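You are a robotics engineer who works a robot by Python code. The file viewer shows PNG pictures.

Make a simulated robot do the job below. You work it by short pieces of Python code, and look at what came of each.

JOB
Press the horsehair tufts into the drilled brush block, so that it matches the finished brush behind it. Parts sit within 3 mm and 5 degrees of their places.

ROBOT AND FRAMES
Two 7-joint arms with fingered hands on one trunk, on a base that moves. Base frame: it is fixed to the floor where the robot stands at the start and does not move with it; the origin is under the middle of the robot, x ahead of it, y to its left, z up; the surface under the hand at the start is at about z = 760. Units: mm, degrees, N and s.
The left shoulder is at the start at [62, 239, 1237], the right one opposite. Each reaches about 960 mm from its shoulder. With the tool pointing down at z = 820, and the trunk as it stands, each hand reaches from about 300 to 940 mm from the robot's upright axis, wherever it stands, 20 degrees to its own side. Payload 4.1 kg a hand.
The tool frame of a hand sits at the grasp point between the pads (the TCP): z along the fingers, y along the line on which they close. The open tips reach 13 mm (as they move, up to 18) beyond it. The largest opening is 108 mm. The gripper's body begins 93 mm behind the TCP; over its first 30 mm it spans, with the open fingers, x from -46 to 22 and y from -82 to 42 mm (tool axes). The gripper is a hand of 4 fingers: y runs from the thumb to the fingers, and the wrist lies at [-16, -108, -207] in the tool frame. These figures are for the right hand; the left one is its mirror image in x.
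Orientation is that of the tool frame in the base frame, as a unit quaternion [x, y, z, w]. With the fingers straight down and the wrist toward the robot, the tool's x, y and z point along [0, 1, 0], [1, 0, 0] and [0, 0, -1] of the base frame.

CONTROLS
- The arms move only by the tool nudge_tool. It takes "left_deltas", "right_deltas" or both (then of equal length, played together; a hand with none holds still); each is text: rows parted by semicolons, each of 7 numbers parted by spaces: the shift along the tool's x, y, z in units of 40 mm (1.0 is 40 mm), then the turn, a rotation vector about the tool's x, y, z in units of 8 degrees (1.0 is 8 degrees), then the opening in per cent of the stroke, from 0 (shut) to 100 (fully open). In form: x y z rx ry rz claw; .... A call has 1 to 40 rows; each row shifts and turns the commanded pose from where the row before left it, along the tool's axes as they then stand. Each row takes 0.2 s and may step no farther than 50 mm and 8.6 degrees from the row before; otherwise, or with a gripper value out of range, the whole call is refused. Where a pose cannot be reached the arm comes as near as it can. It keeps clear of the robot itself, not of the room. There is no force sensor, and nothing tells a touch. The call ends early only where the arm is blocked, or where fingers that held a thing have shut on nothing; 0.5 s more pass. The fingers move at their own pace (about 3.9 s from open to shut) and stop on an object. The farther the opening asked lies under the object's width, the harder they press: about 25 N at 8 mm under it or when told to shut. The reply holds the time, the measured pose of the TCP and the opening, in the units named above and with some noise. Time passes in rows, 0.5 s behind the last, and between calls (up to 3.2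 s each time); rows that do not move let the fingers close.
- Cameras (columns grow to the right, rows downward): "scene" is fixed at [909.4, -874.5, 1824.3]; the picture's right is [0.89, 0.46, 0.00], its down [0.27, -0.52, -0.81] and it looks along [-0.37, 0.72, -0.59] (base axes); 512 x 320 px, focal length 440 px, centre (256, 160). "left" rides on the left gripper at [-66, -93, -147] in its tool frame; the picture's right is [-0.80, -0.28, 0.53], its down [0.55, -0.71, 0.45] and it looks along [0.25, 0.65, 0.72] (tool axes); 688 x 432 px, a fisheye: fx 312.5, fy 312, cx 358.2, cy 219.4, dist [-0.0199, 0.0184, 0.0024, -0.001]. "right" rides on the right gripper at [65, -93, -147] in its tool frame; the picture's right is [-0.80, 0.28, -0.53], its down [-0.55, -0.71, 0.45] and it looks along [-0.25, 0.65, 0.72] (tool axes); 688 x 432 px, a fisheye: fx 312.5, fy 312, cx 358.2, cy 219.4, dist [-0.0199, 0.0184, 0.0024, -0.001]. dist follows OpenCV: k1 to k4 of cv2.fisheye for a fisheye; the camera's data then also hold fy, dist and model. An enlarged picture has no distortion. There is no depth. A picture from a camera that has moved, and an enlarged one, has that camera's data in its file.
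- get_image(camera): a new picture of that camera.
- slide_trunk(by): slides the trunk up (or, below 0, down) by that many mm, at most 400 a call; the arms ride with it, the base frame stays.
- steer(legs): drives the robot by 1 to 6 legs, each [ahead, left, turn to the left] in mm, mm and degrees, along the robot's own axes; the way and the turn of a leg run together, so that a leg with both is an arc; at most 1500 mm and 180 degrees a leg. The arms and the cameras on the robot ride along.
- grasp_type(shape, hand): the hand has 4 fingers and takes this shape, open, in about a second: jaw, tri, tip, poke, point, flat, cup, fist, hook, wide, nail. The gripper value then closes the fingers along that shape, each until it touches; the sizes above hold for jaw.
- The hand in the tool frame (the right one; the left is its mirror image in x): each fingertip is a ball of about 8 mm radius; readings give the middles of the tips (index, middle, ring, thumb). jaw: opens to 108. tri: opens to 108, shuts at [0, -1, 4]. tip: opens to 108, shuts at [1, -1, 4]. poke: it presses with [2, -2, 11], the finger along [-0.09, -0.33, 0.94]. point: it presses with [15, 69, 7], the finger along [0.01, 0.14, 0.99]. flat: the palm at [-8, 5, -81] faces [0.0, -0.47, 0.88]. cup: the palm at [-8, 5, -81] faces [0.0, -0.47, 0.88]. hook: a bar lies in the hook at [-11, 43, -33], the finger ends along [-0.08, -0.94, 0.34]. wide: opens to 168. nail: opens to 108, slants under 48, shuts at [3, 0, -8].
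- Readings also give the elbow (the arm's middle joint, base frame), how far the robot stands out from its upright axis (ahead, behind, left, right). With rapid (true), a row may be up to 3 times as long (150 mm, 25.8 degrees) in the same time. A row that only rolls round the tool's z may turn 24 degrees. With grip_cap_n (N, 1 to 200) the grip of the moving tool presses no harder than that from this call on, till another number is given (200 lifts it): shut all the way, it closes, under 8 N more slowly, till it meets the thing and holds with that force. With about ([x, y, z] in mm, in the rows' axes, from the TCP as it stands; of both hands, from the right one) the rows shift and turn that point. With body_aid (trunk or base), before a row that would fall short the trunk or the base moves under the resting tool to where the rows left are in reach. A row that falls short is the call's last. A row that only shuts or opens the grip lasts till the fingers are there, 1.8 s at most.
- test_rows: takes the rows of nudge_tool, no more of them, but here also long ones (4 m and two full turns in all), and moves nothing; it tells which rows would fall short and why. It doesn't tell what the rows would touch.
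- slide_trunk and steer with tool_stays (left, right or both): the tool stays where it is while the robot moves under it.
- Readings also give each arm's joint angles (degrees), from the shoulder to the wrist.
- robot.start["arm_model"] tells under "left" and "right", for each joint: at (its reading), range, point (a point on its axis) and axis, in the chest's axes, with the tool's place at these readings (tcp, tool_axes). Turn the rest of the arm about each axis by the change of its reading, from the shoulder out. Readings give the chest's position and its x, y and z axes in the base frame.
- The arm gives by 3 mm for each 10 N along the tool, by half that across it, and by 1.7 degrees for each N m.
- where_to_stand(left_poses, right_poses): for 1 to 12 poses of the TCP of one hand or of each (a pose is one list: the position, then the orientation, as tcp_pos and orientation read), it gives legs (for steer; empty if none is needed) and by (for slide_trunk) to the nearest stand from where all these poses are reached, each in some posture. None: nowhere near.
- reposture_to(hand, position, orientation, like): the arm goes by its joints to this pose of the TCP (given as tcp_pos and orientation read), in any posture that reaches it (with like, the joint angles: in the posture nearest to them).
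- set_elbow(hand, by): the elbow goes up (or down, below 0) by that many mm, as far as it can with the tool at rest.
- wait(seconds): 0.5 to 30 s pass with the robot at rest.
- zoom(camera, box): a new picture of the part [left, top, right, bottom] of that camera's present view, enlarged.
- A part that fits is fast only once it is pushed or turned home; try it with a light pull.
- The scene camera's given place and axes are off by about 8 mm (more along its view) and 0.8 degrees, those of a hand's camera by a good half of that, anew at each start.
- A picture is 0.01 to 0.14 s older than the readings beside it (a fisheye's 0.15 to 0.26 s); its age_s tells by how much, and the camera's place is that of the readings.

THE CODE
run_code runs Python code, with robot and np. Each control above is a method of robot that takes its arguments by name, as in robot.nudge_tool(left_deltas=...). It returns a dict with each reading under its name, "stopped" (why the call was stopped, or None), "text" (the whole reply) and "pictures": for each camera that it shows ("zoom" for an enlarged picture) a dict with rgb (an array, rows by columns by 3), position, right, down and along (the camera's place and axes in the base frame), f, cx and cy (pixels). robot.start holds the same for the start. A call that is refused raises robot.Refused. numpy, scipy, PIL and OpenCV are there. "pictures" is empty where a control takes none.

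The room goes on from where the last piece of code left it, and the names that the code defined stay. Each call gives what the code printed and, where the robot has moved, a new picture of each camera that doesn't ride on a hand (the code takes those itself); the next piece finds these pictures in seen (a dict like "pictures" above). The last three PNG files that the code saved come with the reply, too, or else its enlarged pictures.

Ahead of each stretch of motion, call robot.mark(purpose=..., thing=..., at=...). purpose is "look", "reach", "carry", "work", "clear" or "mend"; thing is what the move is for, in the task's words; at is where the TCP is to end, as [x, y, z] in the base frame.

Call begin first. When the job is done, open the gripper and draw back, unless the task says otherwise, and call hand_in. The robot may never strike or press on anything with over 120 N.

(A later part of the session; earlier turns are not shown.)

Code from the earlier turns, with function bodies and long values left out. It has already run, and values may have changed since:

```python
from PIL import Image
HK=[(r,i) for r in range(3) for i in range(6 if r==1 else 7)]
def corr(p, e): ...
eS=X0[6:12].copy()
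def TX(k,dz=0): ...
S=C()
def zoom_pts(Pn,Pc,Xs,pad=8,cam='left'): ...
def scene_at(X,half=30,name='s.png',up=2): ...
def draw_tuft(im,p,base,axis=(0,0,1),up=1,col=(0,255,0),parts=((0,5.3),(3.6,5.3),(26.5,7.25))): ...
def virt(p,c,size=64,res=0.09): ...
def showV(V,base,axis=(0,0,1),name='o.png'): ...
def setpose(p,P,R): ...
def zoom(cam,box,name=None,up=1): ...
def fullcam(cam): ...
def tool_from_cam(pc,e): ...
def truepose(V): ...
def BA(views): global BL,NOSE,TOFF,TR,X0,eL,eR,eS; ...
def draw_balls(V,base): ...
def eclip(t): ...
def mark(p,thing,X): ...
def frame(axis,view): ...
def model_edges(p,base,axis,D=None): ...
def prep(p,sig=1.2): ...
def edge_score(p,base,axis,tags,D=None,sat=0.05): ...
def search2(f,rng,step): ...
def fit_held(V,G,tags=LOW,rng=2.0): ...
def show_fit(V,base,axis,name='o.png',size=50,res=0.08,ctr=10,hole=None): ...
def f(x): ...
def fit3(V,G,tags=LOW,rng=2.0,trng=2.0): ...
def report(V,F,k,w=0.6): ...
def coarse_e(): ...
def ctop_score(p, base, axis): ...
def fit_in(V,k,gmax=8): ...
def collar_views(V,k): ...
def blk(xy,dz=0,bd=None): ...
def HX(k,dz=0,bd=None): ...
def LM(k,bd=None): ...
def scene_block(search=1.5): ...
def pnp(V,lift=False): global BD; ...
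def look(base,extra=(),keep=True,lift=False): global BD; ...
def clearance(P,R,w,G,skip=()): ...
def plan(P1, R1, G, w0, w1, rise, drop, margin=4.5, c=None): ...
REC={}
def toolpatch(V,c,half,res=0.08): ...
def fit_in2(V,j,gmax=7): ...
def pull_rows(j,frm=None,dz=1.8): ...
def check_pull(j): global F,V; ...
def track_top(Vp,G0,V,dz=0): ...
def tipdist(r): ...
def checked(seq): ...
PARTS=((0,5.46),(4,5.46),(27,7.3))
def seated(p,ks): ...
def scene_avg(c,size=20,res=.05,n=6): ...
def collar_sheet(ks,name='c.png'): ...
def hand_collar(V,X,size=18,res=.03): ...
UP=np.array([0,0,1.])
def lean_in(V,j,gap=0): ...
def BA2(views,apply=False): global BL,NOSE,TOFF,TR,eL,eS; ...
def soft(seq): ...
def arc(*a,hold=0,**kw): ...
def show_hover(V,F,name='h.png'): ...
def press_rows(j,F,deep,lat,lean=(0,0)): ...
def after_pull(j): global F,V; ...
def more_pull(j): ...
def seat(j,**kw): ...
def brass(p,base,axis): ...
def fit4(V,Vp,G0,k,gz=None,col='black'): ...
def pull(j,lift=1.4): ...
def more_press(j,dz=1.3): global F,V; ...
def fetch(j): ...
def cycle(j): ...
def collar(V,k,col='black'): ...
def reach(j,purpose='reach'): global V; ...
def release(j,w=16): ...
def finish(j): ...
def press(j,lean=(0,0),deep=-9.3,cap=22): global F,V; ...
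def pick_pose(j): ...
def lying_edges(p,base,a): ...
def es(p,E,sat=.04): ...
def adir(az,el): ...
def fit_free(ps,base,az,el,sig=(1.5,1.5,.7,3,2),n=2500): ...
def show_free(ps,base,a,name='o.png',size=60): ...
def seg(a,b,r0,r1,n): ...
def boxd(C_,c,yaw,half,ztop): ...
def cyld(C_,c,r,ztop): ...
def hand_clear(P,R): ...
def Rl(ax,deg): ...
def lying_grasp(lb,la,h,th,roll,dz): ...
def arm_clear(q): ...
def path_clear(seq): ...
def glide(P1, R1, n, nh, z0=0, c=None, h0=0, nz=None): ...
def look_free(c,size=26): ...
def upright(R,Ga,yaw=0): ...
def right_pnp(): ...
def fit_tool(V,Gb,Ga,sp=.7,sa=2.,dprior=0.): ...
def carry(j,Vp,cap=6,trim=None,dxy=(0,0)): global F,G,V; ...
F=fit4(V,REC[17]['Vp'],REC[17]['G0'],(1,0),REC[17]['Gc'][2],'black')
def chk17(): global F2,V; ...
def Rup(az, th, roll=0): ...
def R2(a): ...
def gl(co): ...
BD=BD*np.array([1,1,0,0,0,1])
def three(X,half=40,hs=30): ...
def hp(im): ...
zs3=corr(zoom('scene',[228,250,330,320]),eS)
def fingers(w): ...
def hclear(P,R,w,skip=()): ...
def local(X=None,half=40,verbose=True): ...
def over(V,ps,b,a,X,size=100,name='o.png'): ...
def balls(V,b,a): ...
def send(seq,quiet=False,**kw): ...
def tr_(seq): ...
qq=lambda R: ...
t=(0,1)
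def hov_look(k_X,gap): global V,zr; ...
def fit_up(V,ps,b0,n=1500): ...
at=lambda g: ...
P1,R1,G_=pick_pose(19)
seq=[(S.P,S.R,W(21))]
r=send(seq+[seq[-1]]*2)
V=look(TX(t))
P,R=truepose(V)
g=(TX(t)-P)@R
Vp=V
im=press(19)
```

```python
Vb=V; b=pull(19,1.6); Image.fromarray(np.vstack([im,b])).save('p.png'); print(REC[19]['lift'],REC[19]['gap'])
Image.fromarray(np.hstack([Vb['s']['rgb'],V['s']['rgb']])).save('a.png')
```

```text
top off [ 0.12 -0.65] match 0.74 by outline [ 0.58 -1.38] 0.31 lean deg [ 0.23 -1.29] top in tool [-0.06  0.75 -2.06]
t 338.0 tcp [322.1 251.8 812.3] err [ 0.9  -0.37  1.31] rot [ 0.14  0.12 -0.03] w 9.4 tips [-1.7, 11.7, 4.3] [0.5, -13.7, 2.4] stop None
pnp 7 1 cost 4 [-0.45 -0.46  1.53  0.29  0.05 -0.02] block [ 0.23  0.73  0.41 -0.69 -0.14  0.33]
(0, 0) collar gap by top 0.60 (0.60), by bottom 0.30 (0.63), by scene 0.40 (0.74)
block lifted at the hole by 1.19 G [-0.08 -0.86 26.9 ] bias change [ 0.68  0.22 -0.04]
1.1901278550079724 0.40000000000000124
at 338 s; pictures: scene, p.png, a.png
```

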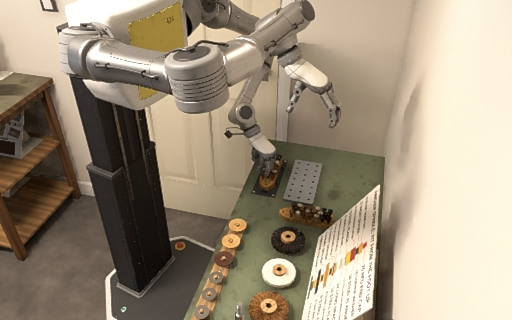

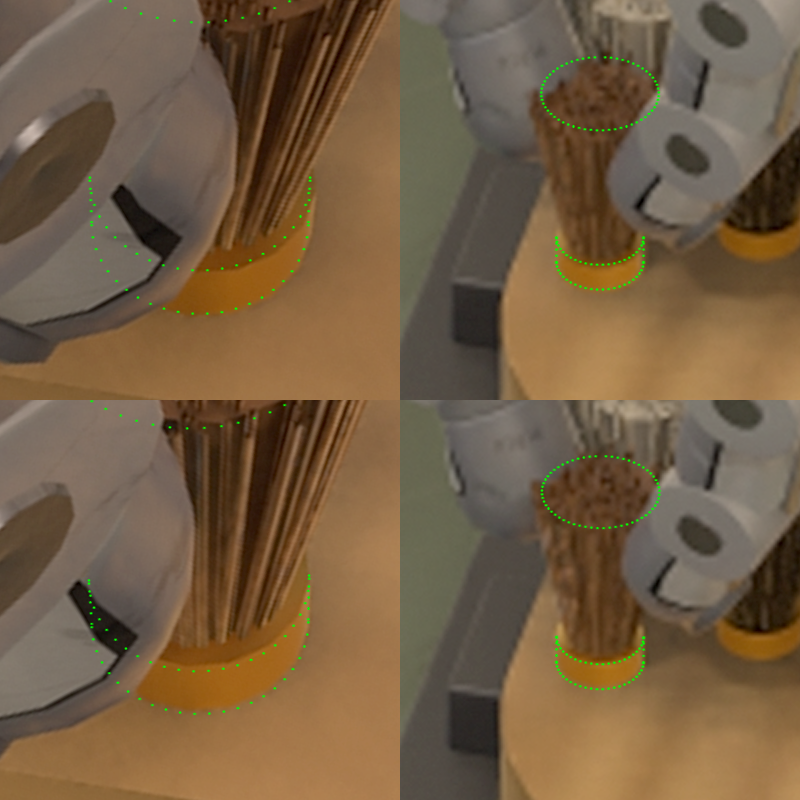

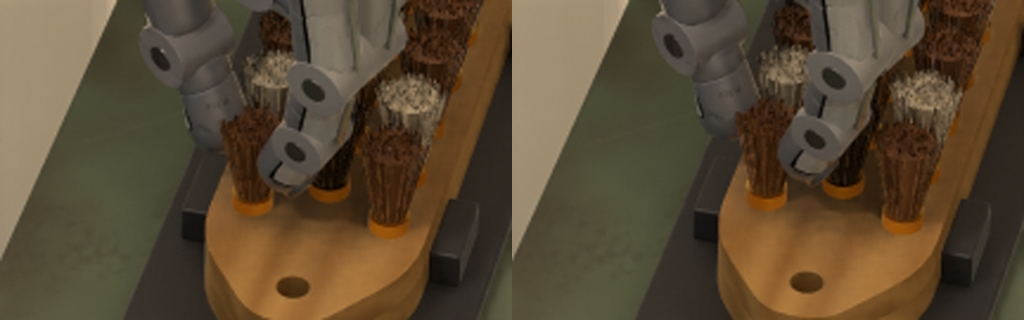

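```python
release(19); BD=BD*np.array([1,1,0,0,0,1])
P1=np.array([375.,410,935]); seq=glide(P1,S.R,14,11,0,h0=3,nz=11)
seq=[(p,r_,S.c if i<4 else 100) for i,(p,r_,c_) in enumerate(seq)]; print([s_[0].round(0).tolist() for s_ in seq[:6]])
seq=checked(seq+[seq[-1]]*2)
mark('clear','brush block',P1); r=send(seq,grip_cap_n=200); print(r['left_elbow'],r['stands out'])
V=look(HX((1,2)),keep=False)
pts=[HX(k_,h)+[a,b,0] for k_ in HK for h in(0,32) for a in(-14,14) for b in(-14,14)]
zl=corr(zoom_pts(V['cam'],corr(V['cam'],V['e']),pts,2),V['e'])
Pn,e=right_pnp(); zr=corr(zoom_pts(Pn,corr(Pn,e),pts,2,'right'),e)
Image.fromarray(np.hstack([zl['rgb'],zr['rgb']])).save('a.png')
zs=scene_at(np.array([430,230,795.]),58,'b.png',2)
Image.fromarray(V['cam']['rgb']).resize((1376,864)).save('c.png')
```

```text
top off [0.02 0.34] match 0.83 by outline [ 2.1  -1.57] 0.31 lean deg [0.04 0.68] top in tool [ 0.58 -0.52 -0.1 ]
t 339.7 tcp [322.7 250.9 810.3] err [ 1.45 -0.6   1.2 ] rot [ 0.14  0.12 -0.03] w 15.6 tips [-1.2, 15.9, 5.3] [0.3, -16.1, 2.9] stop None
[[321.0, 252.0, 812.0], [321.0, 252.0, 819.0], [321.0, 252.0, 831.0], [322.0, 255.0, 846.0], [326.0, 264.0, 863.0], [331.0, 279.0, 881.0]]
t 343.0 tcp [377.5 409.8 935.4] err [ 2.5 -0.2  0.4] rot [ 0.14  0.12 -0.03] w 103.7 tips [-0.3, 59.3, 4.0] [7.1, -60.7, 1.1] stop None
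[129.5, 621.0, 1394.0] [649.0, 289.0, 696.0, 362.0]
pnp 22 1 cost 6 [ 0.09 -0.71  0.59  0.25  0.08  0.  ] block [ 0.28  0.48  0.   -0.   -0.    0.33]
{(0, 2): [-1.6, -1.7], (2, 2): [-1.7, -1.7], (1, 0): [-1.5, -1.8], (1, 3): [-1.7, -1.7], (0, 1): [-1.6, -1.8], (1, 2): [-1.6, -1.7], (0, 4): [-1.7, -1.8], (2, 1): [-1.6, -1.7], (0, 0): [-1.6, -1.8], (1, 1): [-1.6, -1.7], (0, 3): [-1.7, -1.7], (1, 4): [-1.7, -1.8], (0, 5): [-1.7, -1.7], (2, 5): [-1.8, -1.7], (2, 4): [-1.8, -1.6], (1, 5): [-1.8, -1.7], (2, 0): [-1.6, -1.6], (2, 3): [-1.7, -1.6], (2, 6): [-1.8, -1.7]}
at 343 s; pictures: scene, a.png, b.png, c.png
```

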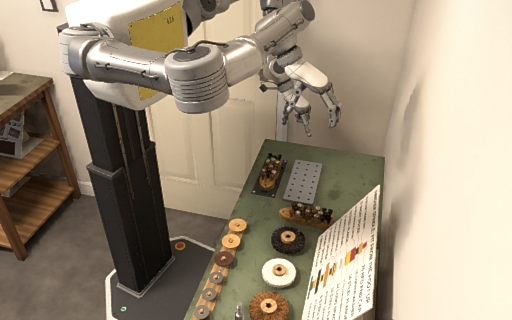

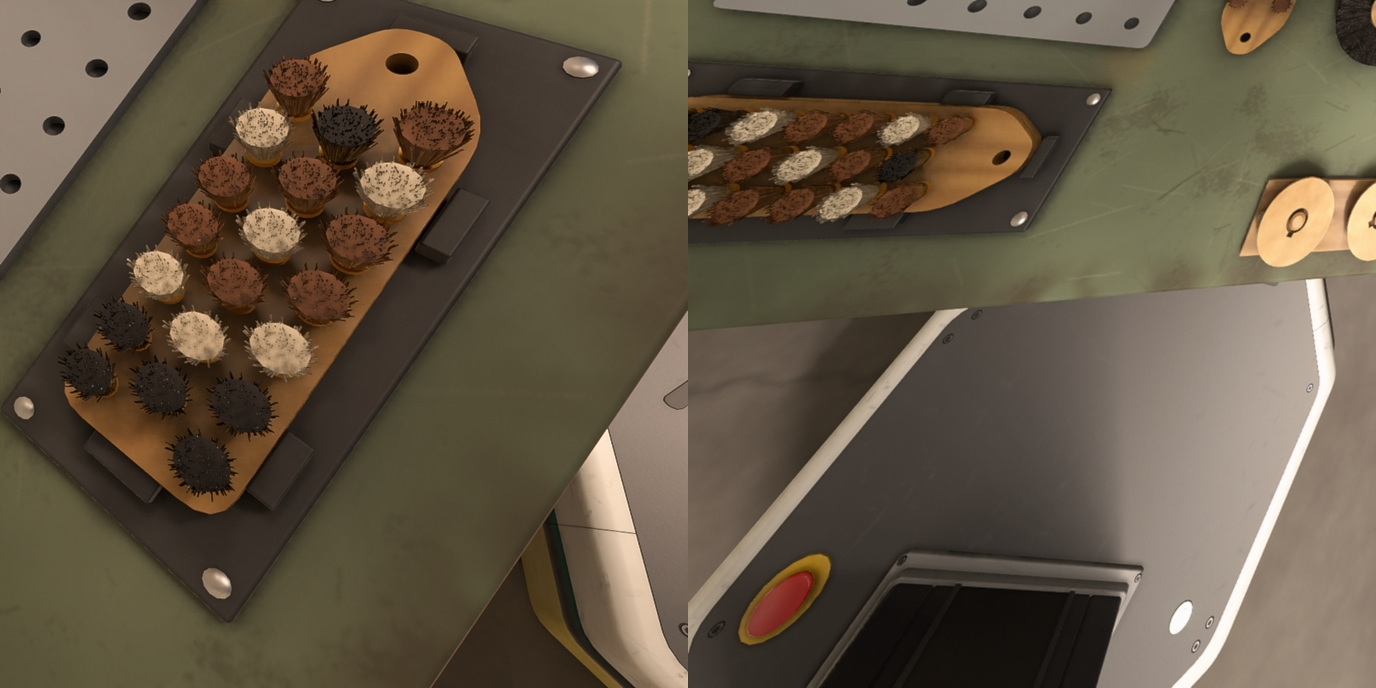

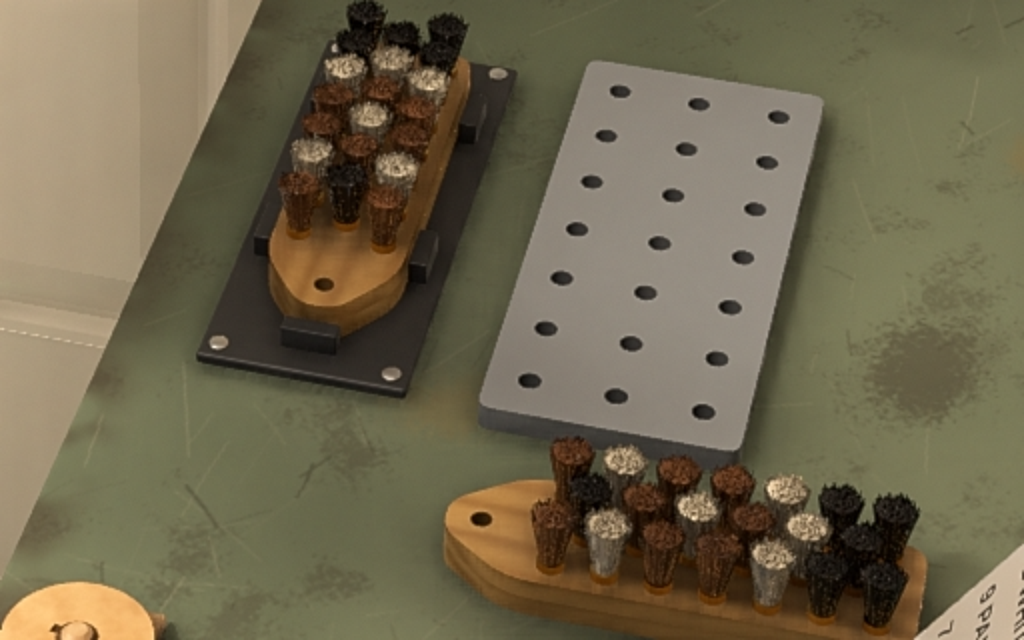

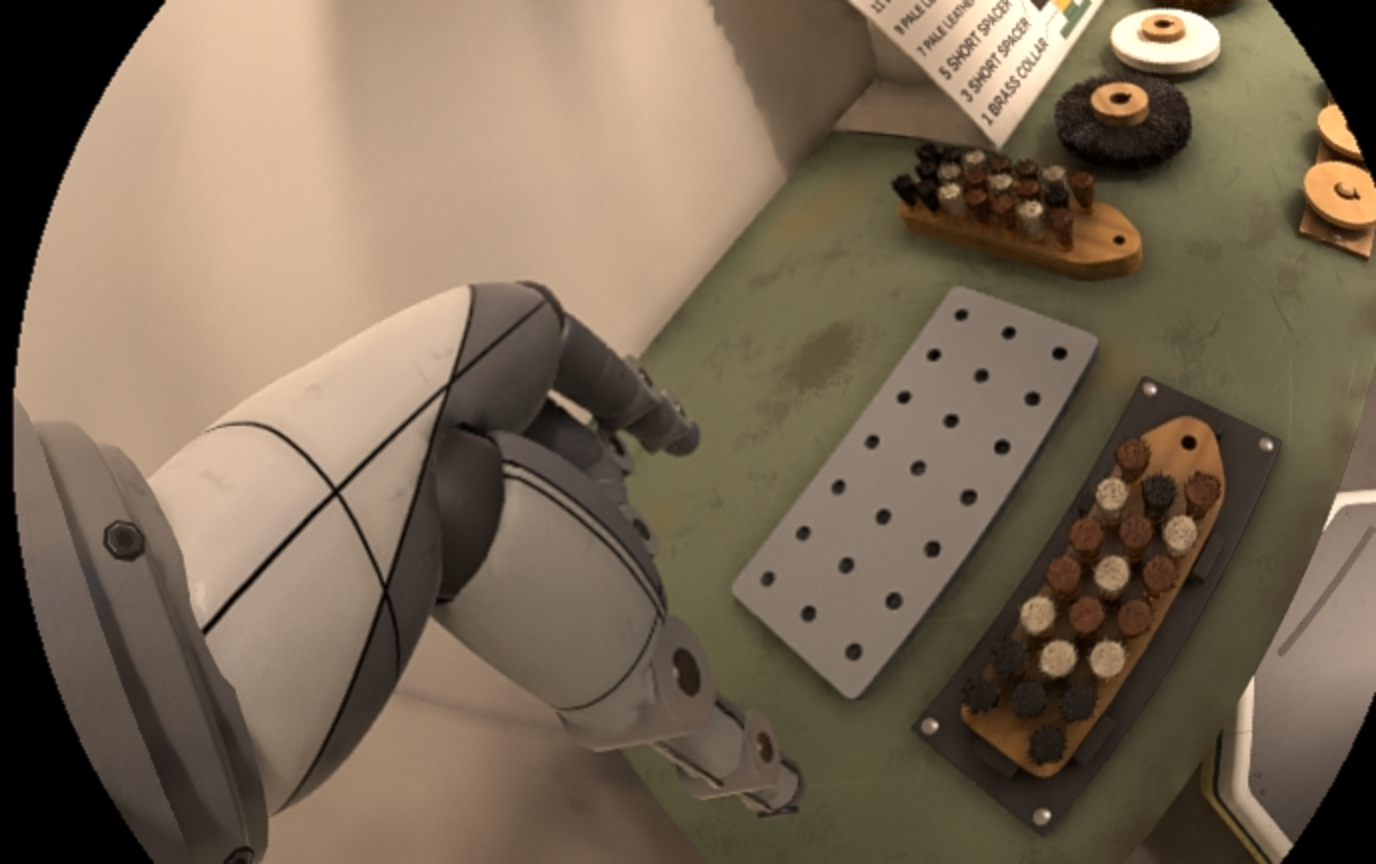

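```python
Pc=corr(V['cam'],V['e']); out={}; tiles={}
for k_ in HK:
    T=HX(k_,27); pz=corr(zoom_pts(V['cam'],Pc,[T+[a,b,0] for a in(-20,20) for b in(-20,20)],2),V['e']); ps=scene_at(T,18,None)
    d,s_=search2(lambda d:edge_score(pz,HX(k_)+np.r_[d,0],UP,('top',)),2.4,.2)
    out[k_]=(d,s_); tl=[]
    for p in (pz,ps):
        q=virt(p,T,24,24/96); im=(255*(q['rgb']/255.)**0.55).astype(np.uint8); draw_tuft(im,q,HX(k_),parts=PARTS[2:]); tl.append(im)
    tiles[k_]=np.hstack(tl)
for row in range(3): print(row,[(np.round(out[k_][0],1).tolist(),round(float(out[k_][1]),2)) for k_ in HK if k_[0]==row])
z0=np.zeros_like(tiles[(0,0)])
Image.fromarray(np.vstack([np.hstack([tiles.get((row,i),z0) for row in range(3)]) for i in range(7)])).resize((1152,1344),Image.BICUBIC).save('a.png')
zs4=corr(zoom('scene',[228,250,330,320]),eS)
Image.fromarray(np.hstack([zs3['rgb'],zs4['rgb']])).save('b.png')
s0=robot.start['pictures']['scene']['rgb']; s1=robot.get_image(camera='scene')['pictures']['scene']['rgb']
Image.fromarray(np.hstack([s0,s1])).resize((1536,480),Image.BICUBIC).save('c.png')
```

```text
0 [([-0.2, 0.2], 0.61), ([-0.5, 1.2], 0.74), ([-0.6, 0.3], 0.6), ([-0.9, 0.6], 0.58), ([-0.5, -0.1], 0.69), ([-0.9, -0.2], 0.47), ([-1.1, 0.2], 0.49)]
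1 [([-0.5, -0.8], 0.59), ([-0.5, 0.1], 0.65), ([-0.6, 0.1], 0.75), ([-0.6, -0.1], 0.64), ([-0.9, 0.4], 0.73), ([-0.6, -0.2], 0.48)]
2 [([-0.3, 0.2], 0.57), ([-0.6, 0.8], 0.75), ([-0.1, 1.7], 0.62), ([-0.6, 0.8], 0.59), ([-0.5, 0.3], 0.73), ([-1.3, 0.5], 0.46), ([-0.8, -0.2], 0.45)]
at 343 s; pictures: a.png, b.png, c.png
```

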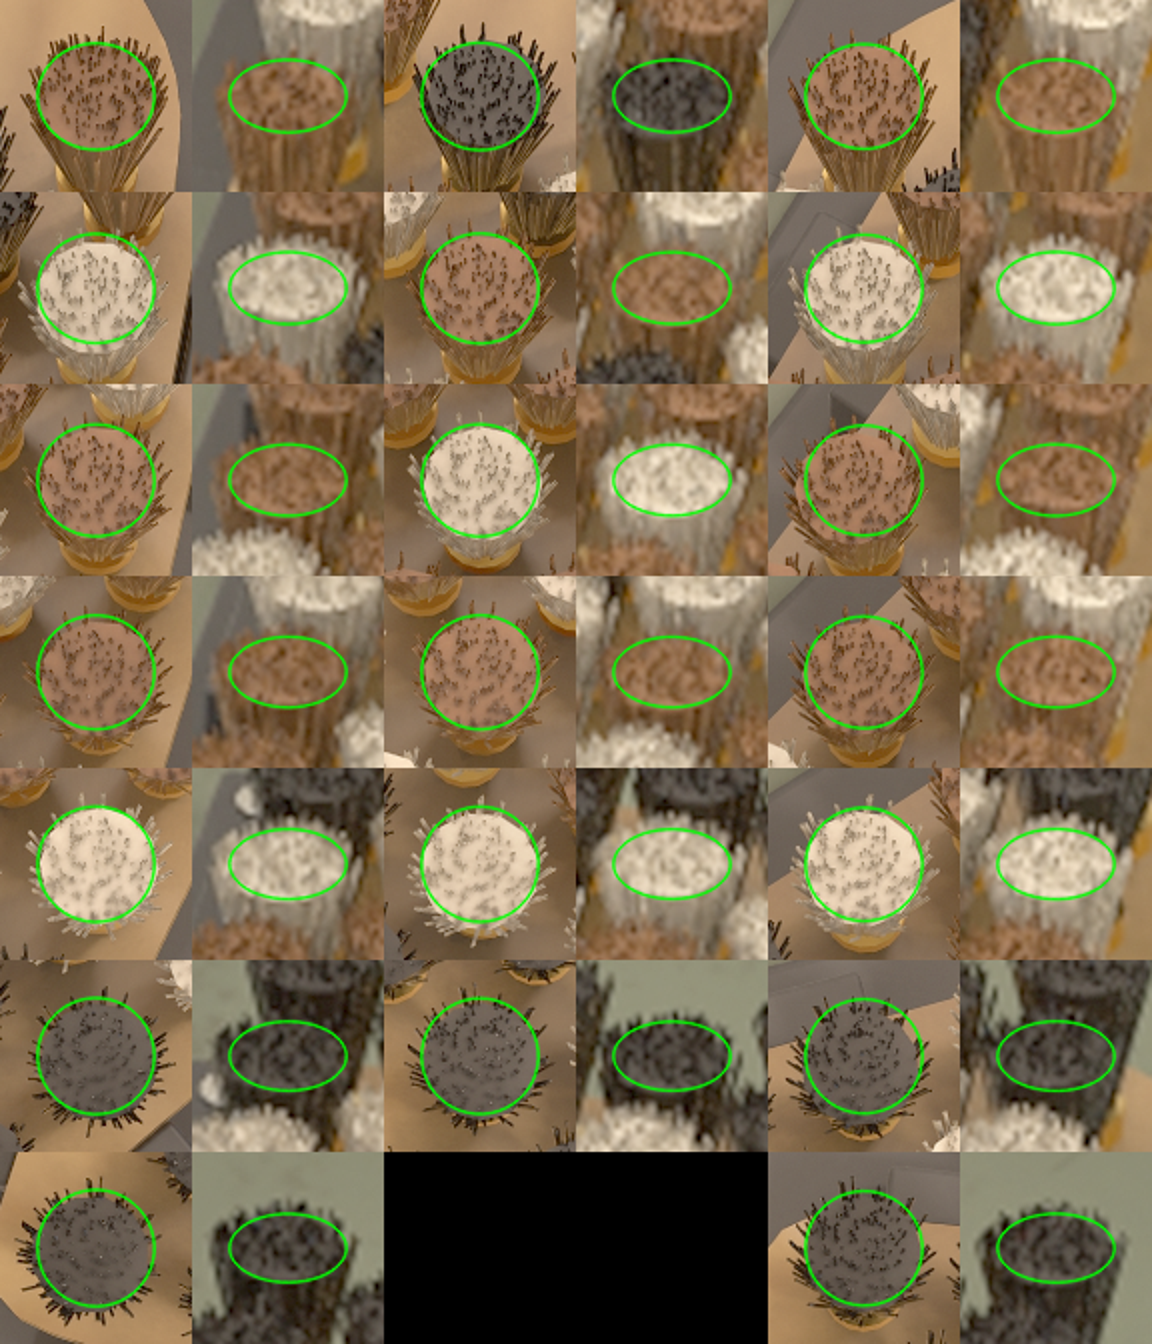

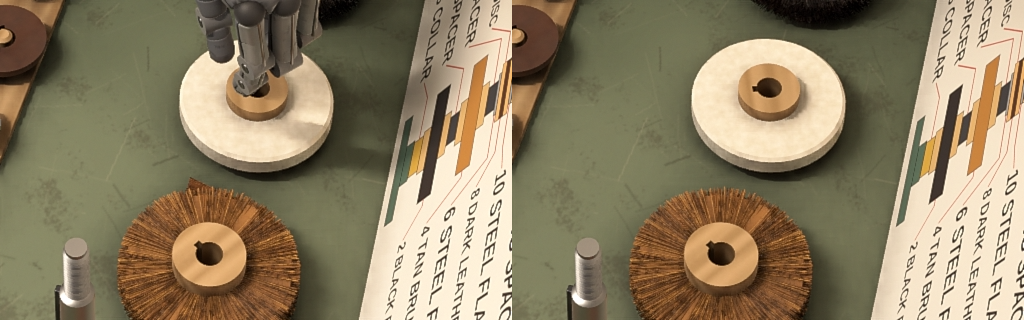

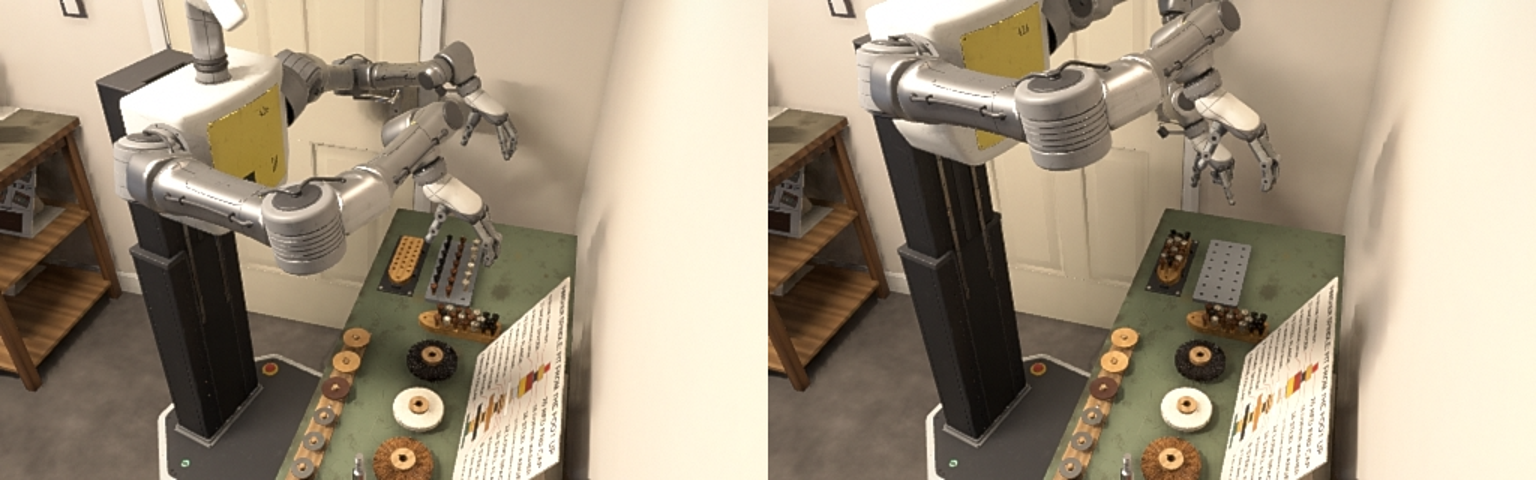

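Request:
hand_in()

```text
Handed in.
```

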